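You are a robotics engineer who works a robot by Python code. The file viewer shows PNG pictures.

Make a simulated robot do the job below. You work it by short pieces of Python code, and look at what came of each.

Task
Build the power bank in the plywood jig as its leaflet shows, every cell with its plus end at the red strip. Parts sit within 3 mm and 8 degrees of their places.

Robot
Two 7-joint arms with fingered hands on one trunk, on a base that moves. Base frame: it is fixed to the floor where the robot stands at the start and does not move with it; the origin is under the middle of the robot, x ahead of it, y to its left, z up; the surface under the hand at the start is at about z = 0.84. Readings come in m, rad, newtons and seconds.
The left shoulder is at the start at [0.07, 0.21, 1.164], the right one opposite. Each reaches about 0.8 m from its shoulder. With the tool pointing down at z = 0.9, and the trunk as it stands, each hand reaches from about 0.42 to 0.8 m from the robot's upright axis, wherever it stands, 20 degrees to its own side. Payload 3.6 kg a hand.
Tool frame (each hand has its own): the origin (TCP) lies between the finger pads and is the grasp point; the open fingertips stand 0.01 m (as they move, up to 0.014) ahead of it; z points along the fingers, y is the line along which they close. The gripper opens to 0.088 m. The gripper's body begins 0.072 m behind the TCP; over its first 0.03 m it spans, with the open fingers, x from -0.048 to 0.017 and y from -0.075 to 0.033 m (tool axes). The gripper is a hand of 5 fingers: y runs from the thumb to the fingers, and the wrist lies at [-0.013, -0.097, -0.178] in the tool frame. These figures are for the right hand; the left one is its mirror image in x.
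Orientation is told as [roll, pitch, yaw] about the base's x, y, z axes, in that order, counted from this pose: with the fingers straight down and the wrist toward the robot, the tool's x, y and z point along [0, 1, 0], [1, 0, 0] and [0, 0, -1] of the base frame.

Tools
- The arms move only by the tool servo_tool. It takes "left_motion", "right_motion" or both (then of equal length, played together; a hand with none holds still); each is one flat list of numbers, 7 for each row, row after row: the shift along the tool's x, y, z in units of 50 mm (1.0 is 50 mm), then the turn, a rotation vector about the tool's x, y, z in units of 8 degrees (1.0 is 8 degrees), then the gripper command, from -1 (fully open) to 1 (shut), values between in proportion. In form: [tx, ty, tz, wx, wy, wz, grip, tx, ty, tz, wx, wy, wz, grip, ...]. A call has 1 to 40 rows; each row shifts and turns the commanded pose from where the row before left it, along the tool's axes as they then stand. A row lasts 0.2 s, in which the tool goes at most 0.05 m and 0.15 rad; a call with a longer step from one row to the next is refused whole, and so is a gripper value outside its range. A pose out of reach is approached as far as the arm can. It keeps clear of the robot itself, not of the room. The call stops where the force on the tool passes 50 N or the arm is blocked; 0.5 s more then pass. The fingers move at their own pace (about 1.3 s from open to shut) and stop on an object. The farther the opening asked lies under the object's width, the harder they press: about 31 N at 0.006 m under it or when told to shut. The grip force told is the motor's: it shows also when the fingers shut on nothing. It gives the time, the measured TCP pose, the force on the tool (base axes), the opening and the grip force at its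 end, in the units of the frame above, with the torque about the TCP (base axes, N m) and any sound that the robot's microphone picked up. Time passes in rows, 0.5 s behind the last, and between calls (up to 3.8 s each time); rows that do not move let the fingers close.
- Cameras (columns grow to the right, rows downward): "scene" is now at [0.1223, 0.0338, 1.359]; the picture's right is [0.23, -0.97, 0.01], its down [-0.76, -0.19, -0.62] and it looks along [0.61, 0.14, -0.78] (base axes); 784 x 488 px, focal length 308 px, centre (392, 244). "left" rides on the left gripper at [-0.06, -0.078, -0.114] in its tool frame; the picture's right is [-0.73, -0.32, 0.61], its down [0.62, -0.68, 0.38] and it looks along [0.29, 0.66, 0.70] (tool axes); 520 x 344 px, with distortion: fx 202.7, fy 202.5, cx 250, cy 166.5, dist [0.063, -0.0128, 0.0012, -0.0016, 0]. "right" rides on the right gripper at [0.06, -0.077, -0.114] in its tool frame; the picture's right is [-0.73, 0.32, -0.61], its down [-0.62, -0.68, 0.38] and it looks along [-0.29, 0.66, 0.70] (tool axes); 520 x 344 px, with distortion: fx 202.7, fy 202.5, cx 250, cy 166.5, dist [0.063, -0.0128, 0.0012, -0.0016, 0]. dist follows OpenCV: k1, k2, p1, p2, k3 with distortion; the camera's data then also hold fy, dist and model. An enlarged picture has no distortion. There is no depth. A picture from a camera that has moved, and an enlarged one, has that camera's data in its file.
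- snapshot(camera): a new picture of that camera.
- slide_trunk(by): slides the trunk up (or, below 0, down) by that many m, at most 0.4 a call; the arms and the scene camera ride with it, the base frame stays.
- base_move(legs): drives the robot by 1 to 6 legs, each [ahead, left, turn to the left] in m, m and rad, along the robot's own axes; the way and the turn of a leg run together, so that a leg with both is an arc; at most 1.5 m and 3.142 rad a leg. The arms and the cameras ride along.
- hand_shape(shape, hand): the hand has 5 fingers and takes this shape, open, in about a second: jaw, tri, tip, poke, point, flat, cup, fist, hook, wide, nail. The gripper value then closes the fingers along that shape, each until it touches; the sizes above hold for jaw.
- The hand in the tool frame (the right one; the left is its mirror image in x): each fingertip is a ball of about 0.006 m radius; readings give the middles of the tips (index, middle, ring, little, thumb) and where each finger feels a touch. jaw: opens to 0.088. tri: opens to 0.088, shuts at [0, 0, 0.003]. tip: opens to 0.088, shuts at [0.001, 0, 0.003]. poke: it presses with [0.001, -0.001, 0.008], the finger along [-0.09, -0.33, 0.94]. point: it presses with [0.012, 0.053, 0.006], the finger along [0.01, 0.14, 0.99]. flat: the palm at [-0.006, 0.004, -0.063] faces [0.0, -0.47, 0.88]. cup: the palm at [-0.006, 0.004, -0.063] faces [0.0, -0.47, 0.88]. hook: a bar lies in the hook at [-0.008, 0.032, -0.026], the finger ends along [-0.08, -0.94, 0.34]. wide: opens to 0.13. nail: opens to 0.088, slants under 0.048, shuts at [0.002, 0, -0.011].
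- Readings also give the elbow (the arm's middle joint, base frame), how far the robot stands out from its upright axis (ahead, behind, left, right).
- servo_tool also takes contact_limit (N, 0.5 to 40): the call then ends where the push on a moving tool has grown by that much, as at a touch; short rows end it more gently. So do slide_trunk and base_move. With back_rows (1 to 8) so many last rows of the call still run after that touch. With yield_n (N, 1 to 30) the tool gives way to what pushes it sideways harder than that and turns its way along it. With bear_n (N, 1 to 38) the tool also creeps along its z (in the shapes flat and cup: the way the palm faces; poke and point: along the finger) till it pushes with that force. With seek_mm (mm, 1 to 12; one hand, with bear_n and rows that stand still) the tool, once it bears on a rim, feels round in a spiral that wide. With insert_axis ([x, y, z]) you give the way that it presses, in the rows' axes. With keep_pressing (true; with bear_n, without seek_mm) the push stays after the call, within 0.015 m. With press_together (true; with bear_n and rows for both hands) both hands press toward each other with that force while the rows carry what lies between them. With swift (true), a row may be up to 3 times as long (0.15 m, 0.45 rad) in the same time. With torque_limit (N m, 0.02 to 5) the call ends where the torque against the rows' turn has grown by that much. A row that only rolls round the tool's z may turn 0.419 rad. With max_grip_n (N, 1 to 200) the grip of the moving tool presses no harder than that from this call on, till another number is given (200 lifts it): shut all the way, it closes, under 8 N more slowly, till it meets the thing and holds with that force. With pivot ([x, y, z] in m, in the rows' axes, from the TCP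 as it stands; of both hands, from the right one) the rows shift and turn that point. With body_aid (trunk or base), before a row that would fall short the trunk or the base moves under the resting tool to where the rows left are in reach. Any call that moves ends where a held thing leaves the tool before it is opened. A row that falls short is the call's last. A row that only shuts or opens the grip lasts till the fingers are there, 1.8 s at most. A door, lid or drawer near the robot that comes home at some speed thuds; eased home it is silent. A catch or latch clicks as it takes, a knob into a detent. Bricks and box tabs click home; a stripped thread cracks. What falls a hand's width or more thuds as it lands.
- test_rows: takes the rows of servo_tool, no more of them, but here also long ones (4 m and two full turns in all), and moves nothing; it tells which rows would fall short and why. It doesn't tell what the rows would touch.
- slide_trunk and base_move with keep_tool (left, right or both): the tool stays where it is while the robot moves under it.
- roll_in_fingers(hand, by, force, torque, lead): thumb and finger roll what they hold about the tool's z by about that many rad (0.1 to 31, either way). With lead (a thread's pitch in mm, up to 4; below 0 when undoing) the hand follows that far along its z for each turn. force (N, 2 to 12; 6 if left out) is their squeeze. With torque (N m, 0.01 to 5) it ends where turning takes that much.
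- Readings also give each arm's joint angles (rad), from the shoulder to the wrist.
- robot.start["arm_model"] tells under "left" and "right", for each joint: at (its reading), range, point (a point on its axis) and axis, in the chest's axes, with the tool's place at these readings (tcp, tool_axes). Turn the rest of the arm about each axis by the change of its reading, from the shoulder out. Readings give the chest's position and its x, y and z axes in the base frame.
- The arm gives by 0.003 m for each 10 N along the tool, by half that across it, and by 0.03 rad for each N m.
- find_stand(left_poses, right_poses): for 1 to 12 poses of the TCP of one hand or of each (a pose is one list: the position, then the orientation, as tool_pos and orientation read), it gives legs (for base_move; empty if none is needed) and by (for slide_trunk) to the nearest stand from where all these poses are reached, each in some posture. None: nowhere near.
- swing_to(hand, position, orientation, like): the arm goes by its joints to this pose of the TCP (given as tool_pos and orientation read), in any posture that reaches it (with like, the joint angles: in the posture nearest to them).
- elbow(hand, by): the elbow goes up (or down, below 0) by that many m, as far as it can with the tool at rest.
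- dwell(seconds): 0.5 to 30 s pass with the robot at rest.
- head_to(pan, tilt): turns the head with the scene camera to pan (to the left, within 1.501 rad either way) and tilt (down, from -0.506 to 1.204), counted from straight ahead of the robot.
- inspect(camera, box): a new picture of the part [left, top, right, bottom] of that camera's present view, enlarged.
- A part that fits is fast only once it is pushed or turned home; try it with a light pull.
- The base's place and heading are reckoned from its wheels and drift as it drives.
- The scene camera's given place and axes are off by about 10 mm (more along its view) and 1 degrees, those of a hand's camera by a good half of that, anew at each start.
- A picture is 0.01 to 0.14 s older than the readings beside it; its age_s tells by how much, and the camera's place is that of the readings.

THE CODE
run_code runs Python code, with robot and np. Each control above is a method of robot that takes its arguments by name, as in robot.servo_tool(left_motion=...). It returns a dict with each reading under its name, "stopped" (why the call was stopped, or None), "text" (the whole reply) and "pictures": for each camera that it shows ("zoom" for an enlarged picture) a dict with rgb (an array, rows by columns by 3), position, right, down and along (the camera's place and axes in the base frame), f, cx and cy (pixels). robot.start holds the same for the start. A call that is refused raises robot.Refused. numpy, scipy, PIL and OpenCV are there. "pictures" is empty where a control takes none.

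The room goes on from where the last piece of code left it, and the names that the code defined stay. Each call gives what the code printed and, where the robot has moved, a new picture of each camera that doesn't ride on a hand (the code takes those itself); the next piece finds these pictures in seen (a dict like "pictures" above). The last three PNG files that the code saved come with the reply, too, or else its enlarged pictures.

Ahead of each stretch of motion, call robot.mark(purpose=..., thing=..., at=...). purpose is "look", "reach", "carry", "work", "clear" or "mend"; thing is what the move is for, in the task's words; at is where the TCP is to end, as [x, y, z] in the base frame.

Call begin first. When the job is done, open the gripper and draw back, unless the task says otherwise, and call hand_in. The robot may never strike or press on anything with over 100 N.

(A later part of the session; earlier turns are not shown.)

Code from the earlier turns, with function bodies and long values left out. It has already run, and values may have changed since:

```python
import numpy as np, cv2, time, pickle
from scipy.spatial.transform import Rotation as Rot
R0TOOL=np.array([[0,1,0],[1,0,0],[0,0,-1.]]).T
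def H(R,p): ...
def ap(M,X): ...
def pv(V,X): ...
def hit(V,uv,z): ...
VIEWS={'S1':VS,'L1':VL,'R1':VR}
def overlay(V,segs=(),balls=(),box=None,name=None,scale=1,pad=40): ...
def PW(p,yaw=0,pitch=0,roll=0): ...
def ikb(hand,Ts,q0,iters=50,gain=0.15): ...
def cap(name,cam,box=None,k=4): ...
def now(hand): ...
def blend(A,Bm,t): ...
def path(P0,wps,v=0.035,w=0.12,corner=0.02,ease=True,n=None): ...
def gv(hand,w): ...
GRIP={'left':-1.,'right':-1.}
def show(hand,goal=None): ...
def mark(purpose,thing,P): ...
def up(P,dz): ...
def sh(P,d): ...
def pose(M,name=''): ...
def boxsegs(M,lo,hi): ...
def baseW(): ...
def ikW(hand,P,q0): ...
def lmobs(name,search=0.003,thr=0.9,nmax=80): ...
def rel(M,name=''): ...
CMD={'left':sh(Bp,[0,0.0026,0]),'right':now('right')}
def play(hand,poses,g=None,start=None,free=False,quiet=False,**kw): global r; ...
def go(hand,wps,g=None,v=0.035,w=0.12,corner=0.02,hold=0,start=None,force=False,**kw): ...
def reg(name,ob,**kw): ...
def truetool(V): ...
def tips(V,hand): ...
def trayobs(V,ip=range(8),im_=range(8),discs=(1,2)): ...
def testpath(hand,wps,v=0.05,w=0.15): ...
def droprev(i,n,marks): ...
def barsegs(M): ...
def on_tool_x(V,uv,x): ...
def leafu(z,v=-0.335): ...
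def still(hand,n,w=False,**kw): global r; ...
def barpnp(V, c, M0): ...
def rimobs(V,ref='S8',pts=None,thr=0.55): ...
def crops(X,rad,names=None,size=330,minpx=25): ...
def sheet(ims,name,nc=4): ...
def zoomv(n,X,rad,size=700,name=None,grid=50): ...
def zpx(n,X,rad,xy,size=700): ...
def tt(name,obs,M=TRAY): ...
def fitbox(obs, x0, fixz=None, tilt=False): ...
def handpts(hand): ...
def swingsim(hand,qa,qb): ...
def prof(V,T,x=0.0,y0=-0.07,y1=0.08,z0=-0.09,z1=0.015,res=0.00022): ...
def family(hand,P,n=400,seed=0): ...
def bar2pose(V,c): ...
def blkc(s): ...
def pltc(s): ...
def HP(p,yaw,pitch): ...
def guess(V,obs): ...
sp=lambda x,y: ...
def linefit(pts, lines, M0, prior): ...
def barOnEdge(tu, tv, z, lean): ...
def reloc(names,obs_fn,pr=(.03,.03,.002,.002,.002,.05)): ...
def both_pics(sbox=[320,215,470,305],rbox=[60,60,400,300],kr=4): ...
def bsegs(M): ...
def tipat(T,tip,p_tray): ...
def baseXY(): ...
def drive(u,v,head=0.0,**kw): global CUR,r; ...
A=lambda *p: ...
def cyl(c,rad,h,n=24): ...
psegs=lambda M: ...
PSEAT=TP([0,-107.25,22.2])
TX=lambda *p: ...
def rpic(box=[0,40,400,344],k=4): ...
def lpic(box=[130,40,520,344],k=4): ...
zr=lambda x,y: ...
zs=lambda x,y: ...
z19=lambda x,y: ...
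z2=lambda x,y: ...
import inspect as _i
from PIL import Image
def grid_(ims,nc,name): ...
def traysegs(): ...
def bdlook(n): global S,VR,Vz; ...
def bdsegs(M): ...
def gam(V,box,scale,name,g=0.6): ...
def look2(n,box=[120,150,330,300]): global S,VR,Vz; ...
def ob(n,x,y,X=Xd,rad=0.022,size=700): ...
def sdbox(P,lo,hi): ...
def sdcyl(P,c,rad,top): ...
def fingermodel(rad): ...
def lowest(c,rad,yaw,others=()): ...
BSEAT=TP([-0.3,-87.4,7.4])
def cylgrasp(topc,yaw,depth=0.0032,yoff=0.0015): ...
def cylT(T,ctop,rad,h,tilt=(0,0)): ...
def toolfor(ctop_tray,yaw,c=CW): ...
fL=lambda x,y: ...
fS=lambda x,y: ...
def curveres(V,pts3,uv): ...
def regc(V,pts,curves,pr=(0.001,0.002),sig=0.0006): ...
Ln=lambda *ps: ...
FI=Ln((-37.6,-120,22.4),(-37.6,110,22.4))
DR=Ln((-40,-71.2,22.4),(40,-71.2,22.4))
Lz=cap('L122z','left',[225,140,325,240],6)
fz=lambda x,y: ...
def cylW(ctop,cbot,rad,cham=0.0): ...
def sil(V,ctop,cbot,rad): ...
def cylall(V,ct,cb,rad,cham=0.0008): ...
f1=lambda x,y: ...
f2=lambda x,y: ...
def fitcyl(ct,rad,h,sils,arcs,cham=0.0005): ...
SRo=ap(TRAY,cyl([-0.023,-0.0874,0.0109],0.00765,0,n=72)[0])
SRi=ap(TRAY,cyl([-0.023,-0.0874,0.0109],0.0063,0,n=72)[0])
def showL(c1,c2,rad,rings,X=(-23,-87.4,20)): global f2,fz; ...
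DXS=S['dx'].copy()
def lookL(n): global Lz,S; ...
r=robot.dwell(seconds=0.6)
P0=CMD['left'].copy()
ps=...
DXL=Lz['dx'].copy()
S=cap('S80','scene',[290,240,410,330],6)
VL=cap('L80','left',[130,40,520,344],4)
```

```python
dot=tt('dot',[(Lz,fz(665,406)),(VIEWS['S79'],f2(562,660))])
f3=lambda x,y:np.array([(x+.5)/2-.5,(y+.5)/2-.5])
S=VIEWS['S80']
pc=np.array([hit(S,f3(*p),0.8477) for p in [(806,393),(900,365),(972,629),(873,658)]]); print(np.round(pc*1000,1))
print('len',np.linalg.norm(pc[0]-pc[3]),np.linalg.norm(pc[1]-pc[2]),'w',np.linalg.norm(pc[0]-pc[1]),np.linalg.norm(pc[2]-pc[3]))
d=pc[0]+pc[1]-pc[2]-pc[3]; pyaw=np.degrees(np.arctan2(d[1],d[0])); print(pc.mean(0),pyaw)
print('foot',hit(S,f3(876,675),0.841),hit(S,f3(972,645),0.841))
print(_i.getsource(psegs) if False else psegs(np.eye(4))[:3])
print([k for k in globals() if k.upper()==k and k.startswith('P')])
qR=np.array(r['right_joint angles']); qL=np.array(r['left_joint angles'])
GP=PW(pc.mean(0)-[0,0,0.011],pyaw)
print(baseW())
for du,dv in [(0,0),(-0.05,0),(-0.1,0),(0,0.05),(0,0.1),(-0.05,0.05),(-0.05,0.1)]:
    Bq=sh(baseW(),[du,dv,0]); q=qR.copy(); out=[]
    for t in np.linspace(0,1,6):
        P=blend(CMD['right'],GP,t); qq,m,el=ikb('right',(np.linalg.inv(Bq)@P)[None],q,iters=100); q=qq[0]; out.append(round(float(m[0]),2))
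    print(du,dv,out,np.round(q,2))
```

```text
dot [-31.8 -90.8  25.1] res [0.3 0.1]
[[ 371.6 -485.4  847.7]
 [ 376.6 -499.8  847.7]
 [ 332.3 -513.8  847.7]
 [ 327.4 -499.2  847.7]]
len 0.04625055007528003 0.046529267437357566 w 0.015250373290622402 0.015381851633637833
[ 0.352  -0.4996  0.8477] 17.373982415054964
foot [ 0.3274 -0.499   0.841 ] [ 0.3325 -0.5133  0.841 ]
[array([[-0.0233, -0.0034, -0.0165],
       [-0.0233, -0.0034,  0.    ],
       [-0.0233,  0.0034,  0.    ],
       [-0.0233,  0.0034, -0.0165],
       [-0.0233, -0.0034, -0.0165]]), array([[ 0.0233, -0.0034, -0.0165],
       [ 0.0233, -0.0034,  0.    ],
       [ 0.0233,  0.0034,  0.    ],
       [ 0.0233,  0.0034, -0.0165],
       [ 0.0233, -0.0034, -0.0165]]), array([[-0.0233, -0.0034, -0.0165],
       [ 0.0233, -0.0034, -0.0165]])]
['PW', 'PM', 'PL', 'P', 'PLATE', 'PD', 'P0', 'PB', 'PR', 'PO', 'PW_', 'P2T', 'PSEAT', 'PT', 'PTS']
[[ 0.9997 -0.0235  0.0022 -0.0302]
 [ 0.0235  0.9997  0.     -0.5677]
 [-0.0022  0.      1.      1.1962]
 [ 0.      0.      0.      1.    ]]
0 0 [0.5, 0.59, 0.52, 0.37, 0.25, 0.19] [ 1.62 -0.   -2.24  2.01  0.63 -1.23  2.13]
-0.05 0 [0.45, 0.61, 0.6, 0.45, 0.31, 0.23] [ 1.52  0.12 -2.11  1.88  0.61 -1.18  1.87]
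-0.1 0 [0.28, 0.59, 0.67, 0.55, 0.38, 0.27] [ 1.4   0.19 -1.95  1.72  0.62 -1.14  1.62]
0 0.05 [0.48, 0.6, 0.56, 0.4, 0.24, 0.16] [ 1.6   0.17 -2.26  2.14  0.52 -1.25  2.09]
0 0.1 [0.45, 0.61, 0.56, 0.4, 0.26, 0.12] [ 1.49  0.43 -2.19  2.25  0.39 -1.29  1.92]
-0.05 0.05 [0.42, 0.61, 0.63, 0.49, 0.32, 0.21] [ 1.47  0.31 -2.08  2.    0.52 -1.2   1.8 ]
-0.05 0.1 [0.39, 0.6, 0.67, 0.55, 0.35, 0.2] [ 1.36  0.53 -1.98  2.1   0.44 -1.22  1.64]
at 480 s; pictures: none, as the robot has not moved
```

```python
def PLF(c,yaw,al):
    # plate frame: x long, y toward its top edge, z out of the port face; origin at its middle
    return H((Rot.from_euler('z',yaw,degrees=True)*Rot.from_euler('x',al,degrees=True)).as_matrix(),c)
PLY=PLF(pc.mean(0)-[0,0,0.00335],pyaw,0)
RELA=H(R0TOOL,[0,-0.001,-0.00335-0.004])       # right tool in the plate frame
RB=np.array([[1,0,0],[0,0,-1],[0,1,0]],float)   # columns: tool x,y,z in the plate frame
RB=np.stack([[1,0,0],[0,0,1],[0,-1,0]],1).astype(float); print(np.linalg.det(RB))
RELB=H(RB,[0,0.00765-0.0015,0])
print(np.round((PLF([0,0,0],0,90)@RELB)[:3,:3],2),np.round(PW([0,0,0],-90)[:3,:3],2))
qP,_=ikW('right',PLY@RELA,np.array([1.62,0,-2.24,2.01,0.63,-1.23,2.13]))
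for c in ([0.36,-0.49,0.895],[0.39,-0.48,0.895],[0.42,-0.47,0.895]):
  for yaw in (0,17,30):
    for al in (45,55,65):
        M=PLF(c,yaw,al); q=qP.copy(); ms=[]
        for t in np.linspace(0,1,6): q,m=ikW('right',blend(PLY,M,t)@RELA,q); ms.append(m)
        q2=qL.copy(); ms2=[]
        for t in np.linspace(0,1,4): q2,m2=ikW('left',blend(CMD['left'],M@RELB,t),q2); ms2.append(m2)
        print(c,yaw,al,'R',round(min(ms),2),np.round(q,2),'L',round(min(ms2),2),np.round(q2,2))
```

```text
1.0
[[ 1.  0.  0.]
 [ 0. -1. -0.]
 [ 0.  0. -1.]] [[ 1.  0.  0.]
 [ 0. -1.  0.]
 [ 0.  0. -1.]]
[0.36, -0.49, 0.895] 0 45 R 0.19 [ 0.88  0.54 -1.59  2.19  0.02 -1.08  2.15] L 0.31 [ 0.33  0.87 -0.72  1.82  2.33 -0.94 -1.59]
[0.36, -0.49, 0.895] 0 55 R 0.19 [ 0.67  0.59 -1.44  2.16 -0.1  -0.87  2.15] L 0.31 [ 0.59  0.99 -1.02  1.91  2.28 -0.78 -1.47]
[0.36, -0.49, 0.895] 0 65 R 0.19 [ 0.47  0.6  -1.28  2.11 -0.21 -0.64  2.18] L 0.31 [ 0.88  1.04 -1.32  1.99  2.13 -0.67 -1.24]
[0.36, -0.49, 0.895] 17 45 R 0.19 [ 1.    0.61 -1.63  2.11  0.29 -0.72  1.88] L 0.31 [ 0.1   0.93 -0.61  2.02  2.26 -0.58 -1.54]
[0.36, -0.49, 0.895] 17 55 R 0.19 [ 0.88  0.65 -1.55  2.07  0.24 -0.52  1.91] L 0.31 [ 0.52  1.11 -1.08  2.1   2.19 -0.36 -1.32]
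[0.36, -0.49, 0.895] 17 65 R 0.19 [ 0.75  0.67 -1.46  2.01  0.19 -0.31  1.96] L 0.31 [ 0.97  1.13 -1.51  2.16  1.76 -0.3  -0.76]
[0.36, -0.49, 0.895] 30 45 R 0.19 [ 1.13  0.61 -1.71  2.02  0.64 -0.47  1.54] L 0.31 [-0.04  0.96 -0.59  2.15  2.14 -0.27 -1.45]
[0.36, -0.49, 0.895] 30 55 R 0.19 [ 1.11  0.63 -1.74  1.95  0.68 -0.25  1.56] L 0.28 [ 0.37  1.13 -1.01  2.23  1.21 -0.14 -0.35]
[0.36, -0.49, 0.895] 30 65 R 0.19 [ 1.1   0.64 -1.79  1.88  0.67 -0.02  1.65] L 0.23 [ 0.77  1.15 -1.35  2.28  0.73 -0.3   0.27]
[0.39, -0.48, 0.895] 0 45 R 0.19 [ 0.93  0.5  -1.57  2.09  0.09 -1.01  2.13] L 0.31 [ 0.4   0.82 -0.72  1.69  2.34 -1.02 -1.59]
[0.39, -0.48, 0.895] 0 55 R 0.19 [ 0.73  0.54 -1.42  2.06 -0.03 -0.82  2.13] L 0.31 [ 0.62  0.94 -0.98  1.79  2.29 -0.87 -1.47]
[0.39, -0.48, 0.895] 0 65 R 0.19 [ 0.54  0.55 -1.27  2.02 -0.13 -0.6   2.15] L 0.31 [ 0.88  0.99 -1.25  1.87  2.17 -0.77 -1.29]
[0.39, -0.48, 0.895] 17 45 R 0.19 [ 1.04  0.56 -1.62  2.    0.38 -0.66  1.83] L 0.31 [ 0.18  0.89 -0.6   1.91  2.27 -0.66 -1.52]
[0.39, -0.48, 0.895] 17 55 R 0.19 [ 0.93  0.6  -1.55  1.96  0.33 -0.47  1.86] L 0.31 [ 0.53  1.06 -1.02  1.99  2.22 -0.46 -1.34]
[0.39, -0.48, 0.895] 17 65 R 0.19 [ 0.83  0.61 -1.48  1.9   0.29 -0.27  1.91] L 0.31 [ 0.94  1.1  -1.42  2.05  1.94 -0.38 -0.93]
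[0.39, -0.48, 0.895] 30 45 R 0.19 [ 1.18  0.55 -1.73  1.9   0.77 -0.42  1.44] L 0.31 [ 0.05  0.93 -0.59  2.06  2.18 -0.34 -1.44]
[0.39, -0.48, 0.895] 30 55 R 0.19 [ 1.2   0.57 -1.8   1.84  0.84 -0.17  1.47] L 0.31 [ 0.63  1.14 -1.24  2.13  1.82 -0.08 -0.87]
[0.39, -0.48, 0.895] 30 65 R 0.19 [ 1.21  0.56 -1.89  1.76  0.79  0.07  1.62] L 0.31 [ 0.89  1.13 -1.43  2.18  1.   -0.25  0.06]
[0.42, -0.47, 0.895] 0 45 R 0.19 [ 0.96  0.46 -1.55  1.98  0.15 -0.95  2.1 ] L 0.31 [ 0.49  0.78 -0.74  1.56  2.36 -1.09 -1.6 ]
[0.42, -0.47, 0.895] 0 55 R 0.19 [ 0.78  0.5  -1.41  1.96  0.04 -0.76  2.1 ] L 0.31 [ 0.66  0.88 -0.95  1.65  2.29 -0.96 -1.49]
[0.42, -0.47, 0.895] 0 65 R 0.19 [ 0.6   0.5  -1.27  1.91 -0.06 -0.56  2.12] L 0.31 [ 0.88  0.93 -1.2   1.74  2.2  -0.86 -1.33]
[0.42, -0.47, 0.895] 17 45 R 0.19 [ 1.08  0.51 -1.61  1.88  0.47 -0.6   1.76] L 0.31 [ 0.25  0.84 -0.6   1.8   2.26 -0.74 -1.51]
[0.42, -0.47, 0.895] 17 55 R 0.19 [ 0.99  0.54 -1.57  1.84  0.44 -0.41  1.81] L 0.31 [ 0.56  1.   -0.97  1.88  2.23 -0.55 -1.35]
[0.42, -0.47, 0.895] 17 65 R 0.19 [ 0.9   0.56 -1.52  1.78  0.4  -0.21  1.86] L 0.31 [ 0.92  1.05 -1.34  1.94  2.04 -0.47 -1.04]
[0.42, -0.47, 0.895] 30 45 R 0.19 [ 1.24  0.49 -1.75  1.77  0.94 -0.36  1.32] L 0.31 [ 0.13  0.89 -0.59  1.96  2.19 -0.41 -1.43]
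[0.42, -0.47, 0.895] 30 55 R 0.19 [ 1.32  0.48 -1.93  1.71  1.05 -0.06  1.38] L 0.31 [ 0.61  1.09 -1.13  2.03  2.05 -0.19 -1.09]
[0.42, -0.47, 0.895] 30 65 R 0.19 [ 1.32  0.46 -2.    1.63  0.87  0.18  1.66] L 0.31 [ 1.02  1.11 -1.52  2.07  1.33 -0.22 -0.22]
at 480 s; pictures: none, as the robot has not moved
```

```python
HO=PLF([0.385,-0.485,0.895],4,60)
P0=now('left'); CMD['left']=blend(CMD['left'],P0,0.3)
WL=H((HO@RELB)[:3,:3],[0.385,-0.365,0.935])
mark('mend','port plate',WL)
wps=[sh(CMD['left'],[0,-0.0005,0.035]),WL]
print(testpath('left',wps))
ps=[sh(CMD['left'],[0,-0.0005,0.003]),sh(CMD['left'],[0,-0.0005,0.009])]; ps+=path(ps[-1],wps,0.022,0.1,0.015)
play('left',ps,g=[GRIP['left']]*4+[gv('left',0.022)]*(len(ps)-4))
print([l for l in r['text'].split('\n') if 'heard' in l])
S=cap('S81','scene',[190,170,520,335],6); reg('S81',lmobs('S81')+trayobs(S,(),(),(1,2)))
S2=cap('S81z','scene',[290,240,410,330],6); S2['dx']=S['dx'].copy()
def plsegs(M): return boxsegs(M,[-0.0232,-0.00765,-0.00335],[0.0232,0.00765,0.00335])
overlay(S2,segs=plsegs(PLY)+traysegs()+bdsegs(BSEAT),box=[0,60,620,480],scale=2.3,name='a.png')
```

```text
4 every row is in reach
True
left at [ 382.2 -364.7  936.7] rpy [ -0.1 -29.7 -86.2] w 22.8 f 0.1 F [-0.5  0.2 -0.4] err [-2.8  0.3  1.7] mm [ 0.25  0.13 -0.29] deg | stopped: None
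    left joints allow a turn about the tool's z of: [1.92, -0.698]
[]
reg S81 22 mrad med 0.19 max 0.41 dx [ 0.2 -0.   0.3 -0.6  0.6 -0.4]
at 487 s; pictures: scene, a.png
```

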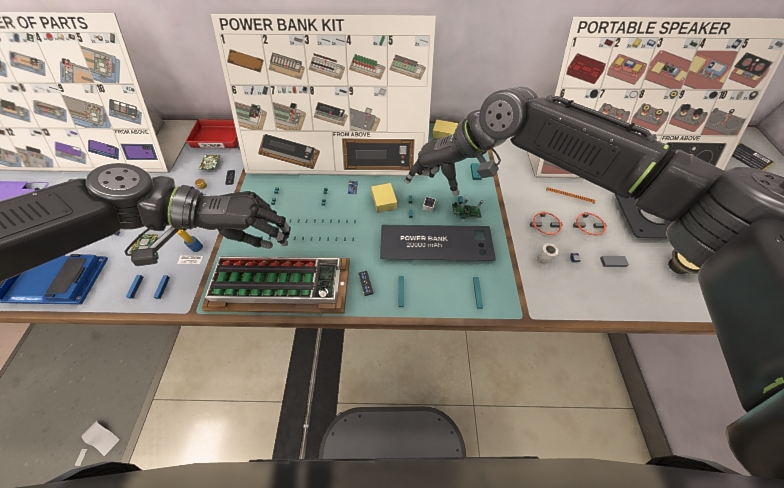

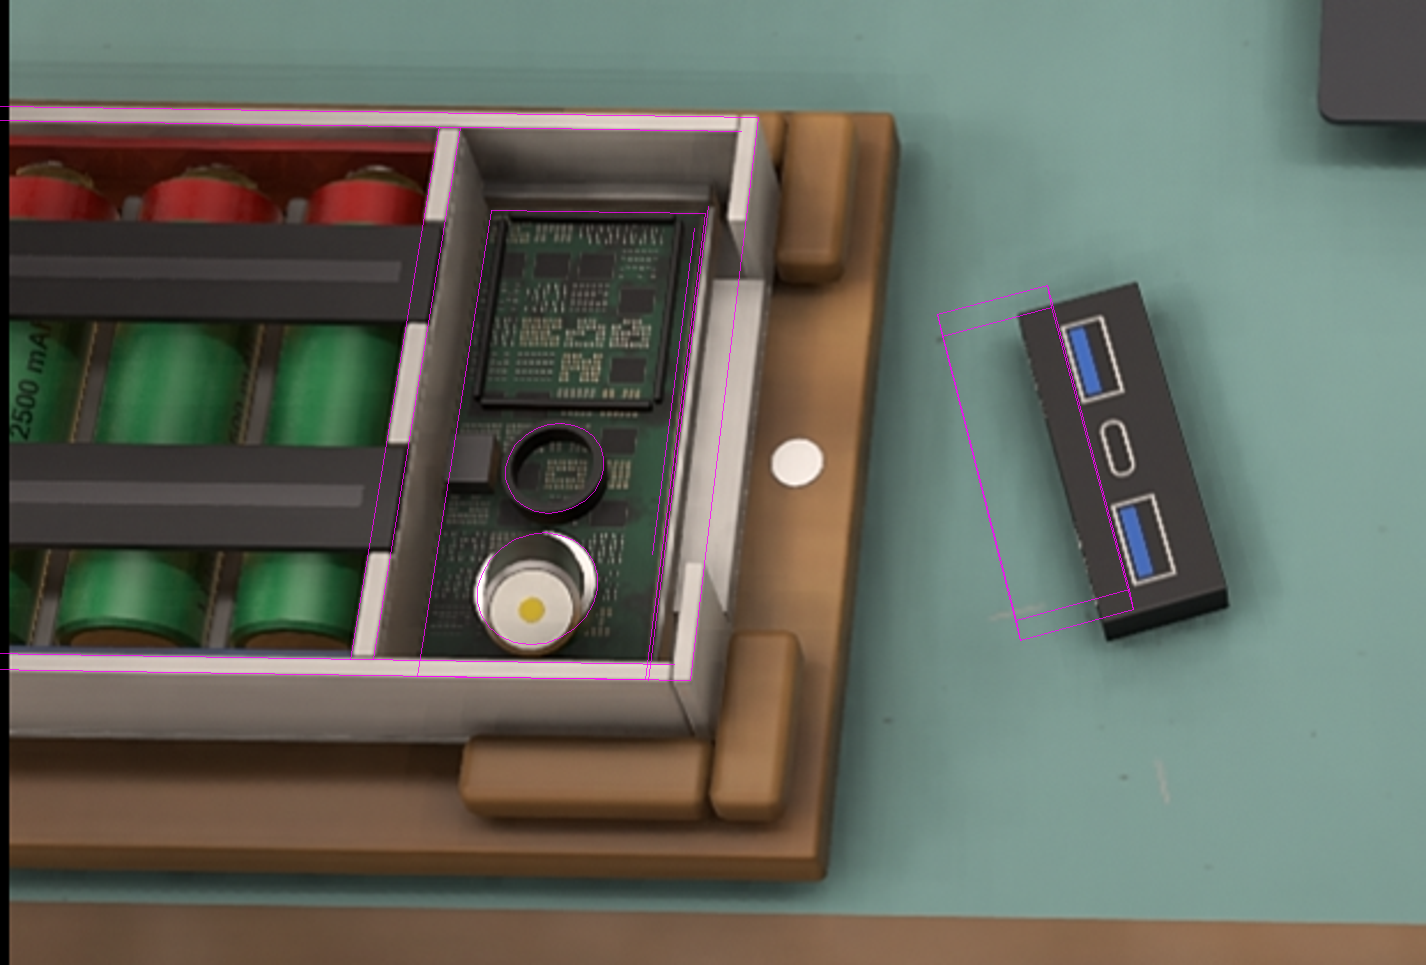

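```python
print(VIEWS['S80']['img'].shape,S2['img'].shape)
f3=lambda x,y:np.array([(x+.5)/2.3-.5,60+(y+.5)/2.3-.5])
pc=np.array([hit(S2,f3(*p),0.8477) for p in [(1018,315),(1137,283),(1227,588),(1104,621)]]); print(np.round(pc*1000,1))
print('len',np.linalg.norm(pc[0]-pc[3]),np.linalg.norm(pc[1]-pc[2]),'w',np.linalg.norm(pc[0]-pc[1]),np.linalg.norm(pc[2]-pc[3]))
d=pc[0]+pc[1]-pc[2]-pc[3]; pyaw=np.degrees(np.arctan2(d[1],d[0])); print(pc.mean(0),pyaw)
PLY=PLF(pc.mean(0)-[0,0,0.00335],pyaw,0)
def plsegs(M): return boxsegs(M,[-0.0233,-0.00825,-0.00335],[0.0233,0.00825,0.00335])
overlay(S2,segs=plsegs(PLY),scale=4,name='a.png')
rel(PSEAT,'PSEAT')
GA=PLY@RELA; pose(GA,'GA')
P0=truetool(VIEWS['R117']); CMD['right']=P0
wps=[H(blend(P0,GA,0.85)[:3,:3],GA[:3,3]+[0.02,-0.015,0.06]),up(GA,0.022)]
print(testpath('right',wps+[GA]))
```

```text
(540, 784, 3) (540, 784, 3)
[[ 371.9 -496.3  847.7]
 [ 377.  -512.2  847.7]
 [ 332.5 -526.5  847.7]
 [ 327.6 -510.7  847.7]]
len 0.04653754841900675 0.04675338895571966 w 0.016699095660166315 0.016556863015532042
[ 0.3522 -0.5114  0.8477] 17.94609300840613
PSEAT in tray [   0.  -107.3   22.2] rpy [ 0.  0. -0.]
GA [ 352.5 -512.3  837. ] rpy [180.     0.   107.95]
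7 every row is in reach
True
at 489 s; pictures: scene, a.png
```

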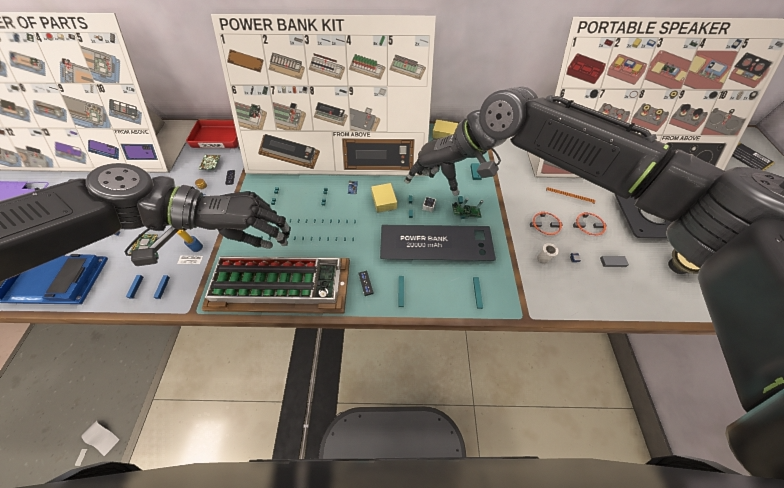

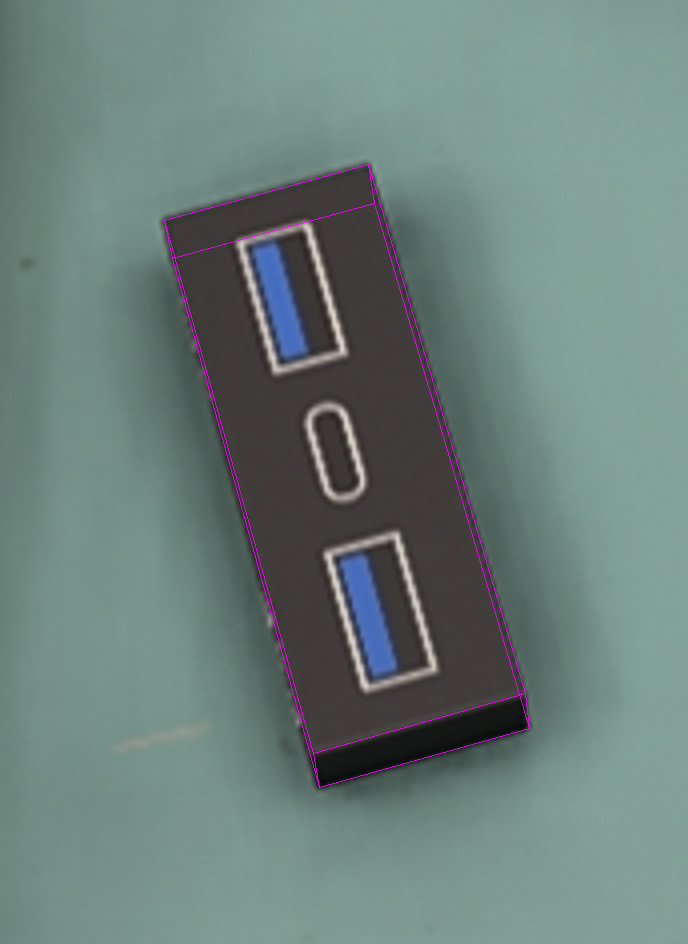

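```python
mark('mend','port plate',GA)
ps=path(P0,wps,0.03,0.1,0.02); print(len(ps))
n=len(ps); g=np.interp(range(n),[0,n-4],[GRIP['right'],gv('right',0.050)]).tolist()
play('right',ps,g=g,max_grip_n=9)
print(np.round(np.array(r['right_fingertips'])*1000,1))
VR=rpic(); T=truetool(VR); pose(np.linalg.inv(GA)@T,'tool in goal')
overlay(VR,segs=plsegs(PLY),balls=[(t,0.006) for t in tips(VR,'right')[[0,4]]],scale=2,name='a.png')
S=cap('S82','scene',[190,170,520,335],6); reg('S82',lmobs('S82')+trayobs(S,(),(),(1,2)))
overlay(S,segs=plsegs(PLY),balls=[(t,0.006) for t in tips(VR,'right')[[0,4]]],scale=3,name='b.png',pad=80)
```

```text
12
right at [ 350.8 -511.8  859.7] rpy [ 0.1 -0.2 17.9] w 50.1 f 0.0 F [ 0.4 -0.4 -0.1] err [-1.8  0.5  0.7] mm [ 0.16 -0.17 -0.04] deg | stopped: None
    right joints allow a turn about the tool's z of: [1.396, -1.396]
[[  0.4  30.8  -9. ]
 [ -7.6  -2.8 -39.6]
 [-21.   -5.6 -45.7]
 [-30.3  -7.5 -50.6]
 [  0.7 -32.6  -9.8]]
reg R123 25 mrad med 0.56 max 3.21 dx [ 0.8  1.7  0.9  0.5 -0.2 -1.3]
R123
tool in goal [  0.2  -1.9 -23.8] rpy [-0.17  0.04  0.08]
reg S82 23 mrad med 0.13 max 0.35 dx [ 0.1  0.1  0.2 -0.4  0.7 -0.2]
at 492 s; pictures: scene, a.png, b.png
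```

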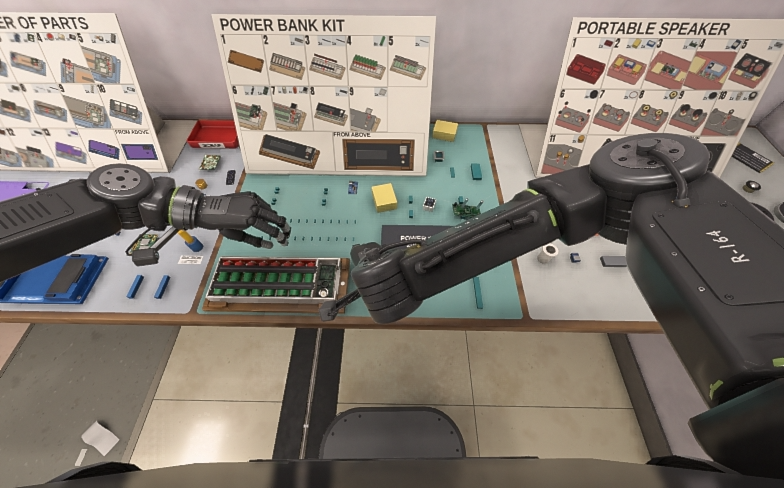

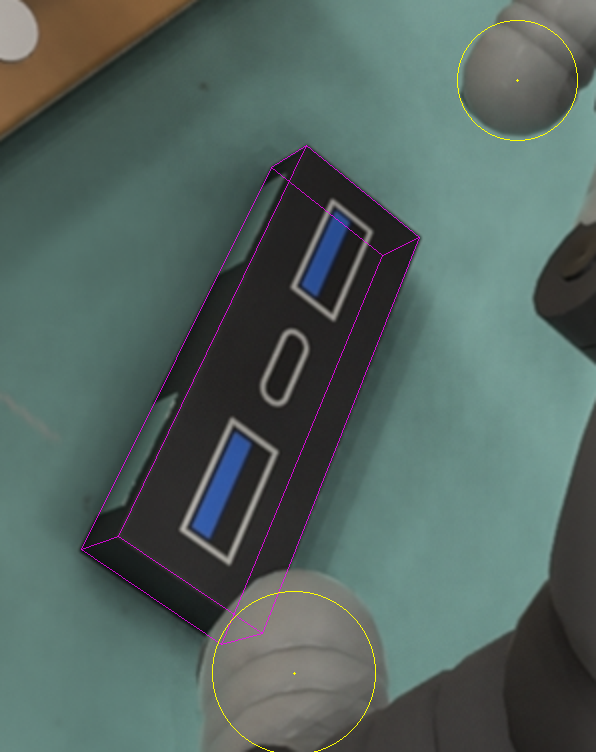

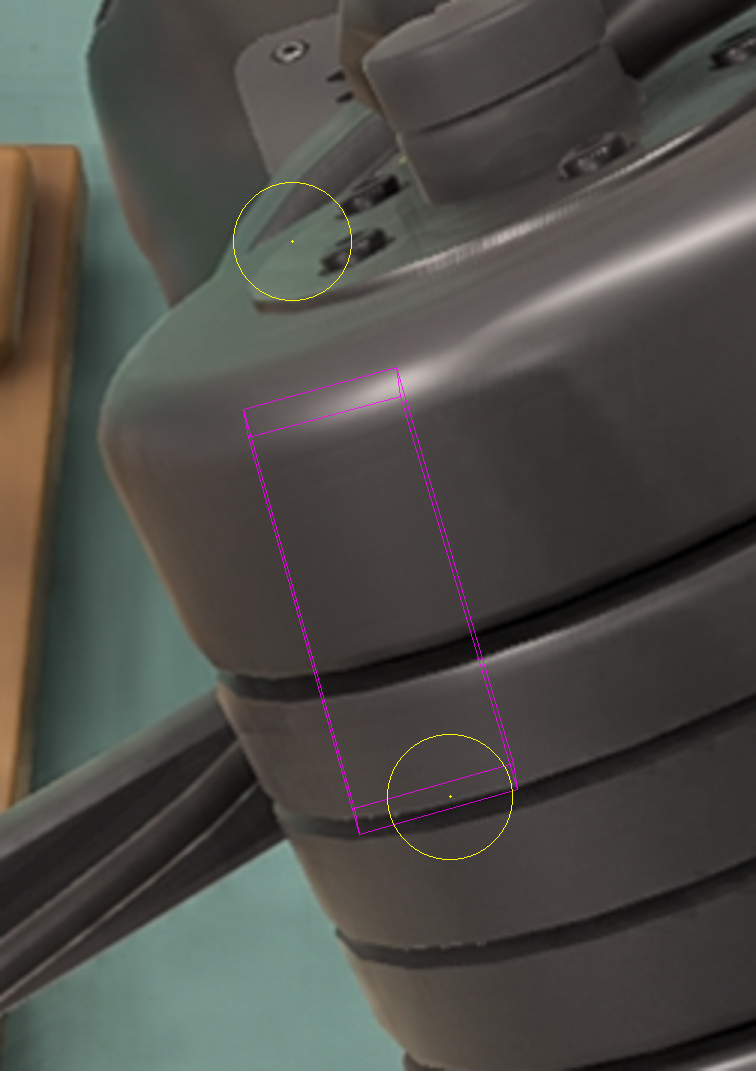

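```python
CMD['right']=T.copy()
G=GA@H(np.eye(3),[0,0.0005,0])
ps=path(T,[up(G,0.008),up(G,0.002)],0.006,0.05,0.003)
play('right',ps,g=gv('right',0.047),contact_limit=3)
print(np.round(np.array(r['right_fingertips'])*1000,1)[[0,4]])
VR=rpic(); T=truetool(VR); pose(np.linalg.inv(GA)@T,'tool in goal'); print(np.round(ap(np.linalg.inv(PLY),tips(VR,'right'))*1000,1)[[0,4]])
overlay(VR,segs=plsegs(PLY),balls=[(t,0.006) for t in tips(VR,'right')[[0,4]]],scale=2,name='a.png')
```

```text
right at [ 352.4 -510.5  838.6] rpy [ 0.1 -0.1 17.9] w 46.6 f 0.0 F [0.  0.6 0.2] err [-0.6  1.7 -0.4] mm [ 0.12 -0.06 -0.04] deg | stopped: None
    right joints allow a turn about the tool's z of: [1.396, -1.396]
[[  1.   30.8 -10.2]
 [  1.2 -29.4 -11.1]]
reg R124 15 mrad med 0.31 max 3.27 dx [ 0.3  0.8  0.9 -0.5 -0.8 -0. ]
R124
tool in goal [-0.4  0.6 -2.4] rpy [-0.08  0.1   0.01]
[[ 31.4  -0.4   5.3]
 [-28.8  -0.2   6.1]]
at 494 s; pictures: scene, a.png
```

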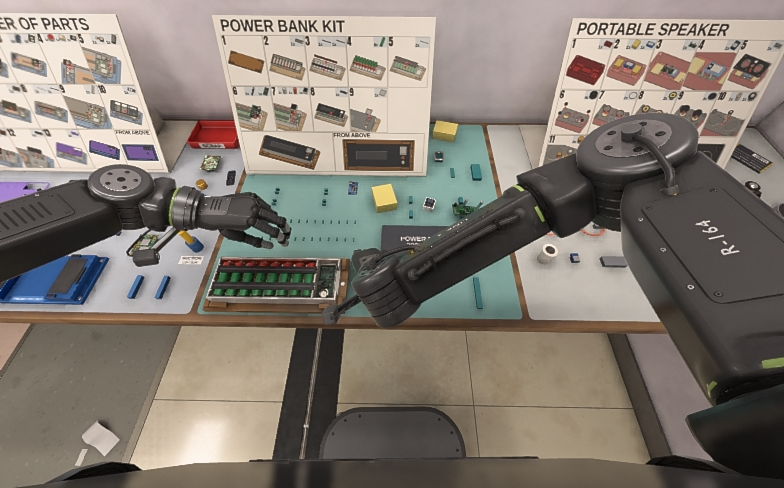

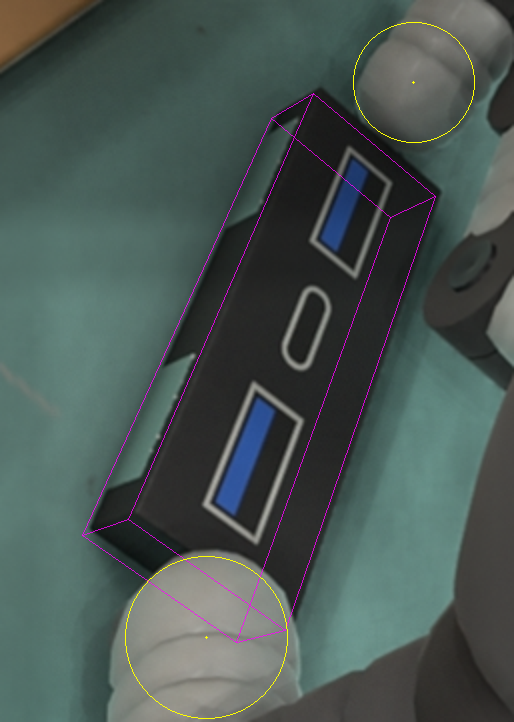

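```python
still('right',2,bear_n=3.5)
still('right',1,w=None,bear_n=3,max_grip_n=7)
N=now('right'); 
VR=rpic(); T=truetool(VR); pose(np.linalg.inv(GA)@T,'tool in goal'); print(np.round(ap(np.linalg.inv(PLY),tips(VR,'right'))*1000,1)[[0,4]])
overlay(VR,segs=plsegs(PLY),balls=[(t,0.006) for t in tips(VR,'right')[[0,4]]],scale=2,name='a.png')
```

```text
right at [ 352.4 -510.5  836.6] rpy [ 0.2 -0.1 18. ] w 46.6 f 0.0 F [-0.3  0.2  1.8] | stopped: None
    right_touch: [[0.002, 0.0275, -0.0056], -, -, -, [-0.0019, -0.0255, -0.0044]]
    right joints allow a turn about the tool's z of: [1.396, -1.396]
    tips [[1.0, 30.8, -10.2], [1.2, -29.4, -11.1]]
right at [ 353.2 -510.   836.4] rpy [ 0.2 -0.2 18. ] w 43.1 f 6.6 F [0.4 0.7 1. ] | stopped: None
    right_touch: [[0.0011, 0.0254, -0.0099], -, -, -, [0.0002, -0.0233, -0.0114]]
    right joints allow a turn about the tool's z of: [1.396, -1.396]
    tips [[-0.2, 28.3, -11.4], [0.1, -27.3, -11.5]]
reg R125 18 mrad med 0.50 max 3.40 dx [ 1.1  1.2  0.5 -0.9  1.  -2. ]
R125
tool in goal [-0.1  1.   0.3] rpy [-0.23  0.06 -0.  ]
[[ 29.3  -1.3   3.8]
 [-26.3  -1.1   3.7]]
at 496 s; pictures: scene, a.png
```

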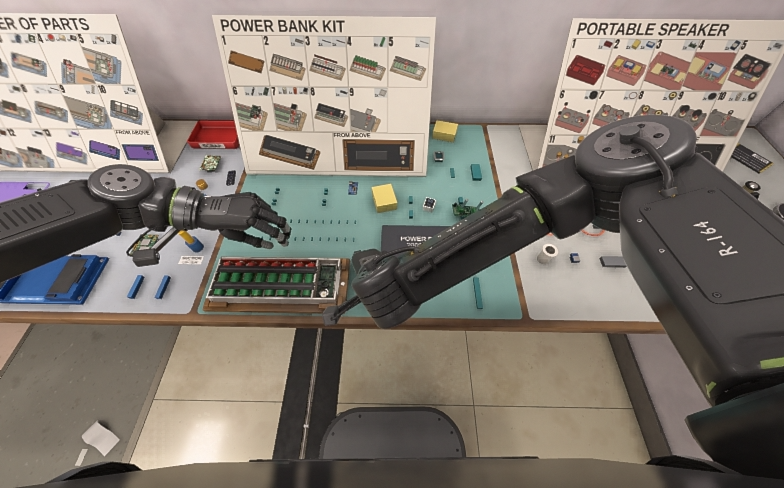

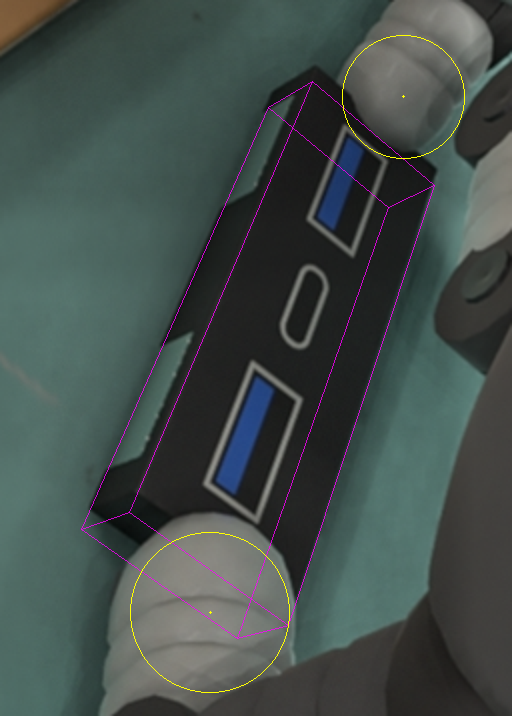

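```python
CMD['right']=T.copy()
mark('mend','port plate',HO@RELA)
go('right',[up(T,0.014)],v=0.006)
print(np.round(np.array(r['right_fingertips'])*1000,1)[[0,4]])
VR=rpic(); T=truetool(VR); pose(np.linalg.inv(GA)@T,'tool in goal')
RA=H(R0TOOL,[-0.0008,-0.0012,-0.0076])
overlay(VR,segs=plsegs(T@np.linalg.inv(RA)),balls=[(t,0.006) for t in tips(VR,'right')[[0,4]]],scale=2,name='a.png')
```

```text
right at [ 352.8 -510.6  849.6] rpy [ 0.2 -0.1 18. ] w 42.9 f 7.0 F [ 0.1  1.5 -0.6] err [-0.8  1.5 -1. ] mm [0.05 0.16 0.01] deg | stopped: None
    right_touch: [[-0.0002, 0.0253, -0.0103], -, -, -, [-0.0001, -0.0233, -0.0109]]
    right joints allow a turn about the tool's z of: [1.571, -1.396]
[[ -0.2  28.3 -11.4]
 [  0.1 -27.3 -11.5]]
reg R126 22 mrad med 0.29 max 3.02 dx [ 1.1  2.   1.  -0.4 -0.1 -0.6]
R126
tool in goal [  0.3   0.6 -13.1] rpy [-0.08  0.1  -0.01]
at 497 s; pictures: scene, a.png
```

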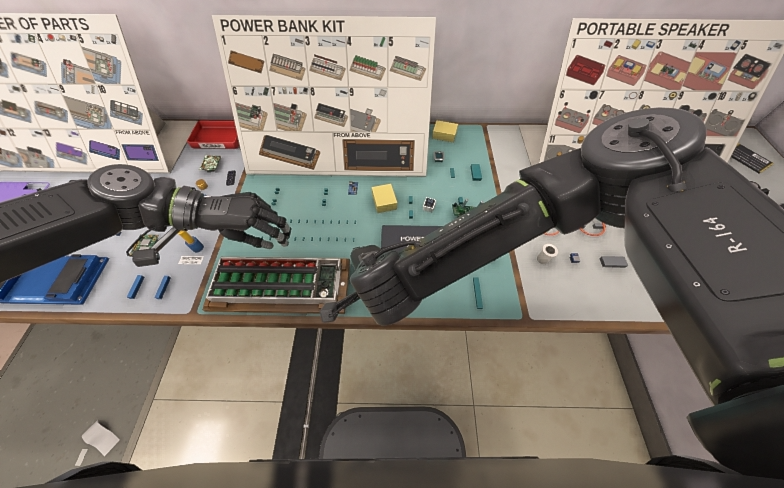

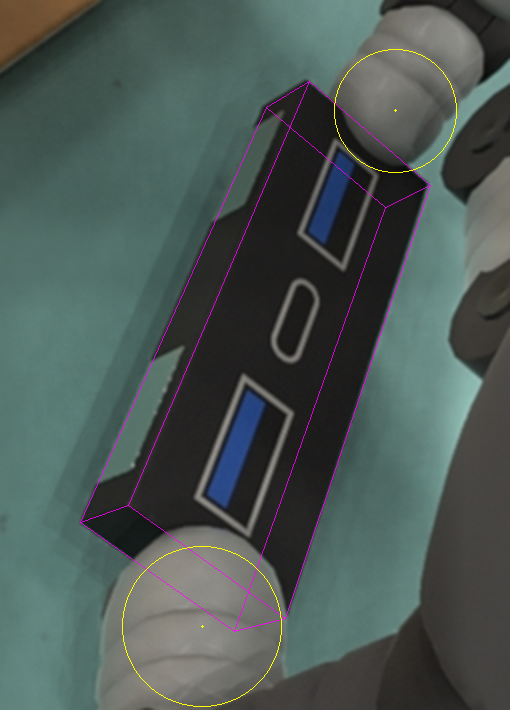

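```python
CMD['right']=T.copy()
M0=T@np.linalg.inv(RA)
wps=[blend(M0,HO,t)@RA for t in (0.25,0.5,0.75,1)]
wps[0]=up(wps[0],0.008); wps[1]=up(wps[1],0.008); wps[2]=up(wps[2],0.004)
print(testpath('right',wps))
go('right',wps,v=0.02,w=0.085,corner=0.01)
print(np.round(np.array(r['right_fingertips'])*1000,1)[[0,4]])
VR=rpic(); T=truetool(VR); M=T@np.linalg.inv(RA); pose(np.linalg.inv(HO)@M,'plate in HO')
overlay(VR,segs=plsegs(M),scale=2,name='a.png')
S=cap('S83','scene',[190,170,520,335],6); reg('S83',lmobs('S83')+trayobs(S,(),(),(1,2)))
overlay(S,segs=plsegs(M),scale=3,name='b.png',pad=120)
VL=lpic(); overlay(VL,segs=plsegs(M),scale=2,name='c.png',pad=200)
```

```text
8 every row is in reach
True
right at [ 382.4 -479.3  889.9] rpy [59.8  0.1  3.9] w 43.0 f 6.5 F [-0.  -0.7  0.6] err [-1.4 -0.2 -0.2] mm [-0.25  0.06 -0.07] deg | stopped: None
    right_touch: [[0.0003, 0.0251, -0.0116], -, -, -, [-0.0002, -0.0225, -0.0107]]
    right joints allow a turn about the tool's z of: [1.92, -5.76]
[[ -0.2  28.3 -11.4]
 [  0.1 -27.3 -11.5]]
reg R127 34 mrad med 0.30 max 2.58 dx [ 1.7  0.9 -0.8 -2.7  2.5 -1.9]
R127
plate in HO [ 0.7 -0.8  0.7] rpy [-0.38  0.06 -0.21]
reg S83 24 mrad med 0.14 max 0.32 dx [ 0.   0.1  0.4 -0.5  0.8 -0.4]
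reg L128 6 mrad med 0.94 max 5.12 dx [-0.1  0.5  0.3 -0.7  0.6 -0.1]
L128
at 500 s; pictures: scene, a.png, b.png, c.png
```

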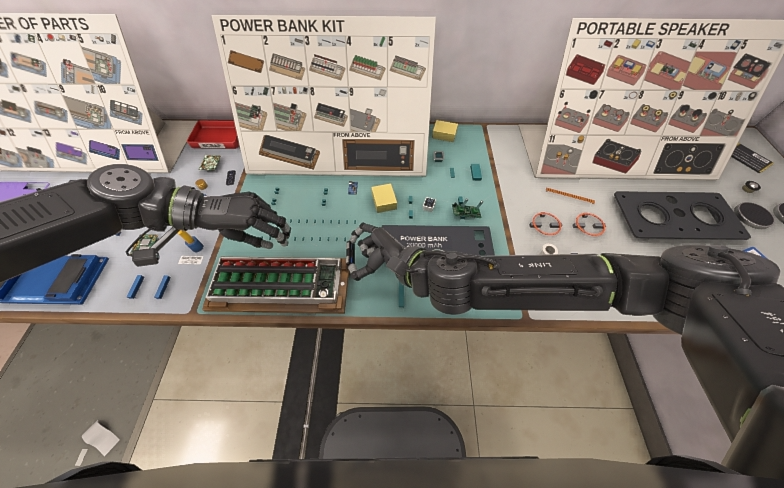

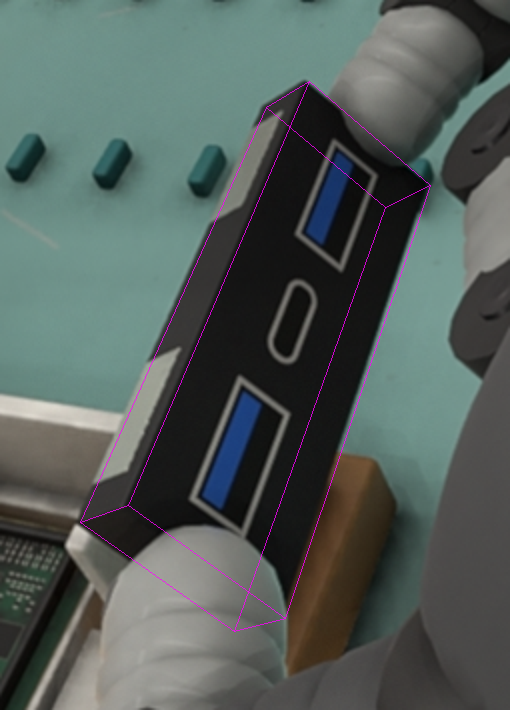

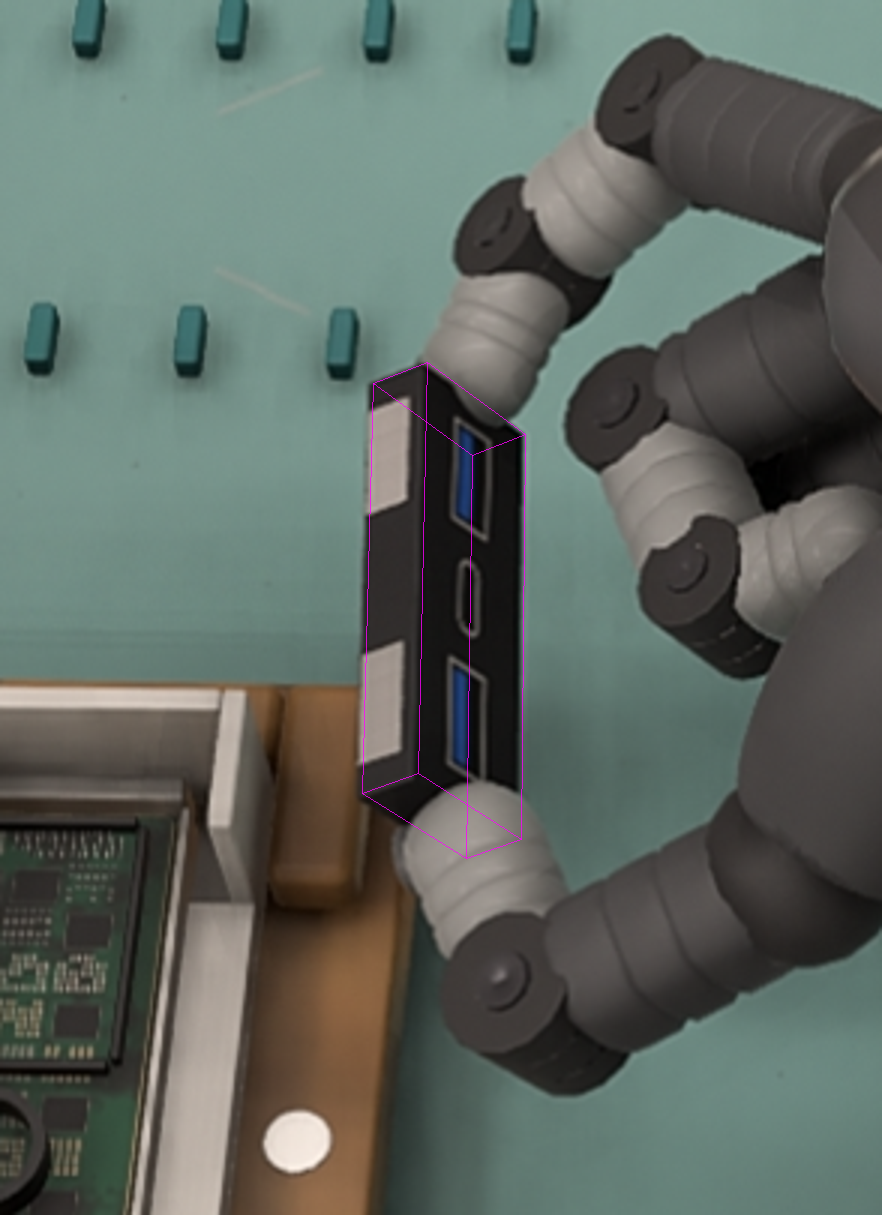

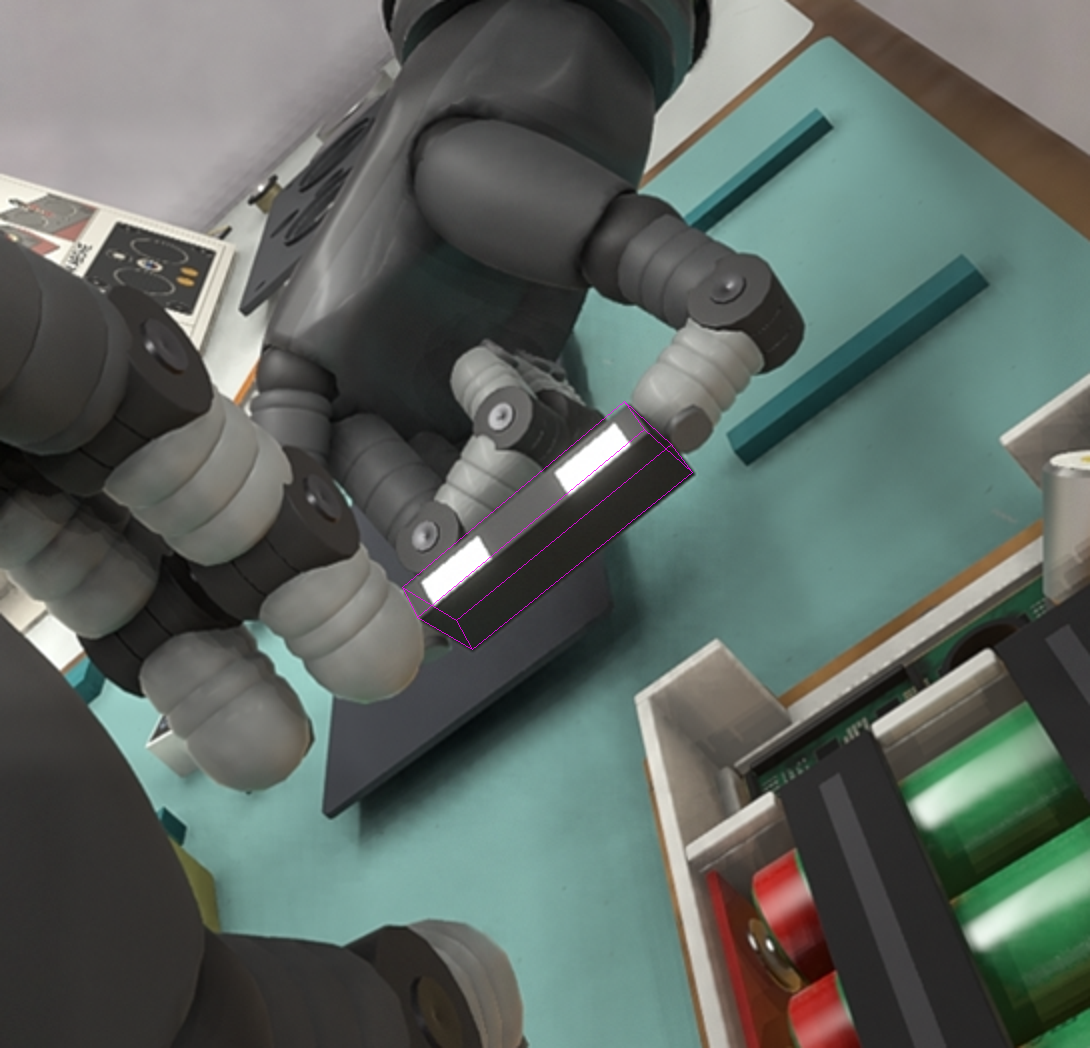

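```python
def obox(V,segs,pad,scale):
    P=np.concatenate([pv(V,s) for s in segs]); x0,y0=(P.min(0)-pad).astype(int)
    return lambda x,y:np.array([x0+(x+.5)/scale-.5,y0+(y+.5)/scale-.5])
fS=obox(S,plsegs(M),120,3); fL=obox(VL,plsegs(M),200,2)
for nm,a,b in [('midPIP',(620,402),(425,536)),('midDIP',(688,568),(501,415)),('thumbIP',(505,980),(728,286)),('corner',(419,773),(627,404))]:
    tt(nm,[(S,fS(*a)),(VL,fL(*b))],M=M)
RELB=H(RB,[0,0.00825-0.0045+0.003,0])
GB=M@RELB; TL=truetool(VL); CMD['left']=TL.copy()
PRE=GB@H(np.eye(3),[0,-0.002,-0.022])
wps=[GB@H(np.eye(3),[0,-0.006,-0.045]),PRE]
print(testpath('left',wps+[GB]))
```

```text
midPIP [19.3 -3.6 18.3] res [0.1 0.1]
midDIP [-3.6 -2.5 27.1] res [0.2 0.1]
thumbIP [-46.    4.4  10.9] res [0.6 0.5]
corner [-23.2   7.9   3.1] res [0.7 0.7]
3 every row is in reach
True
at 500 s; pictures: scene
```

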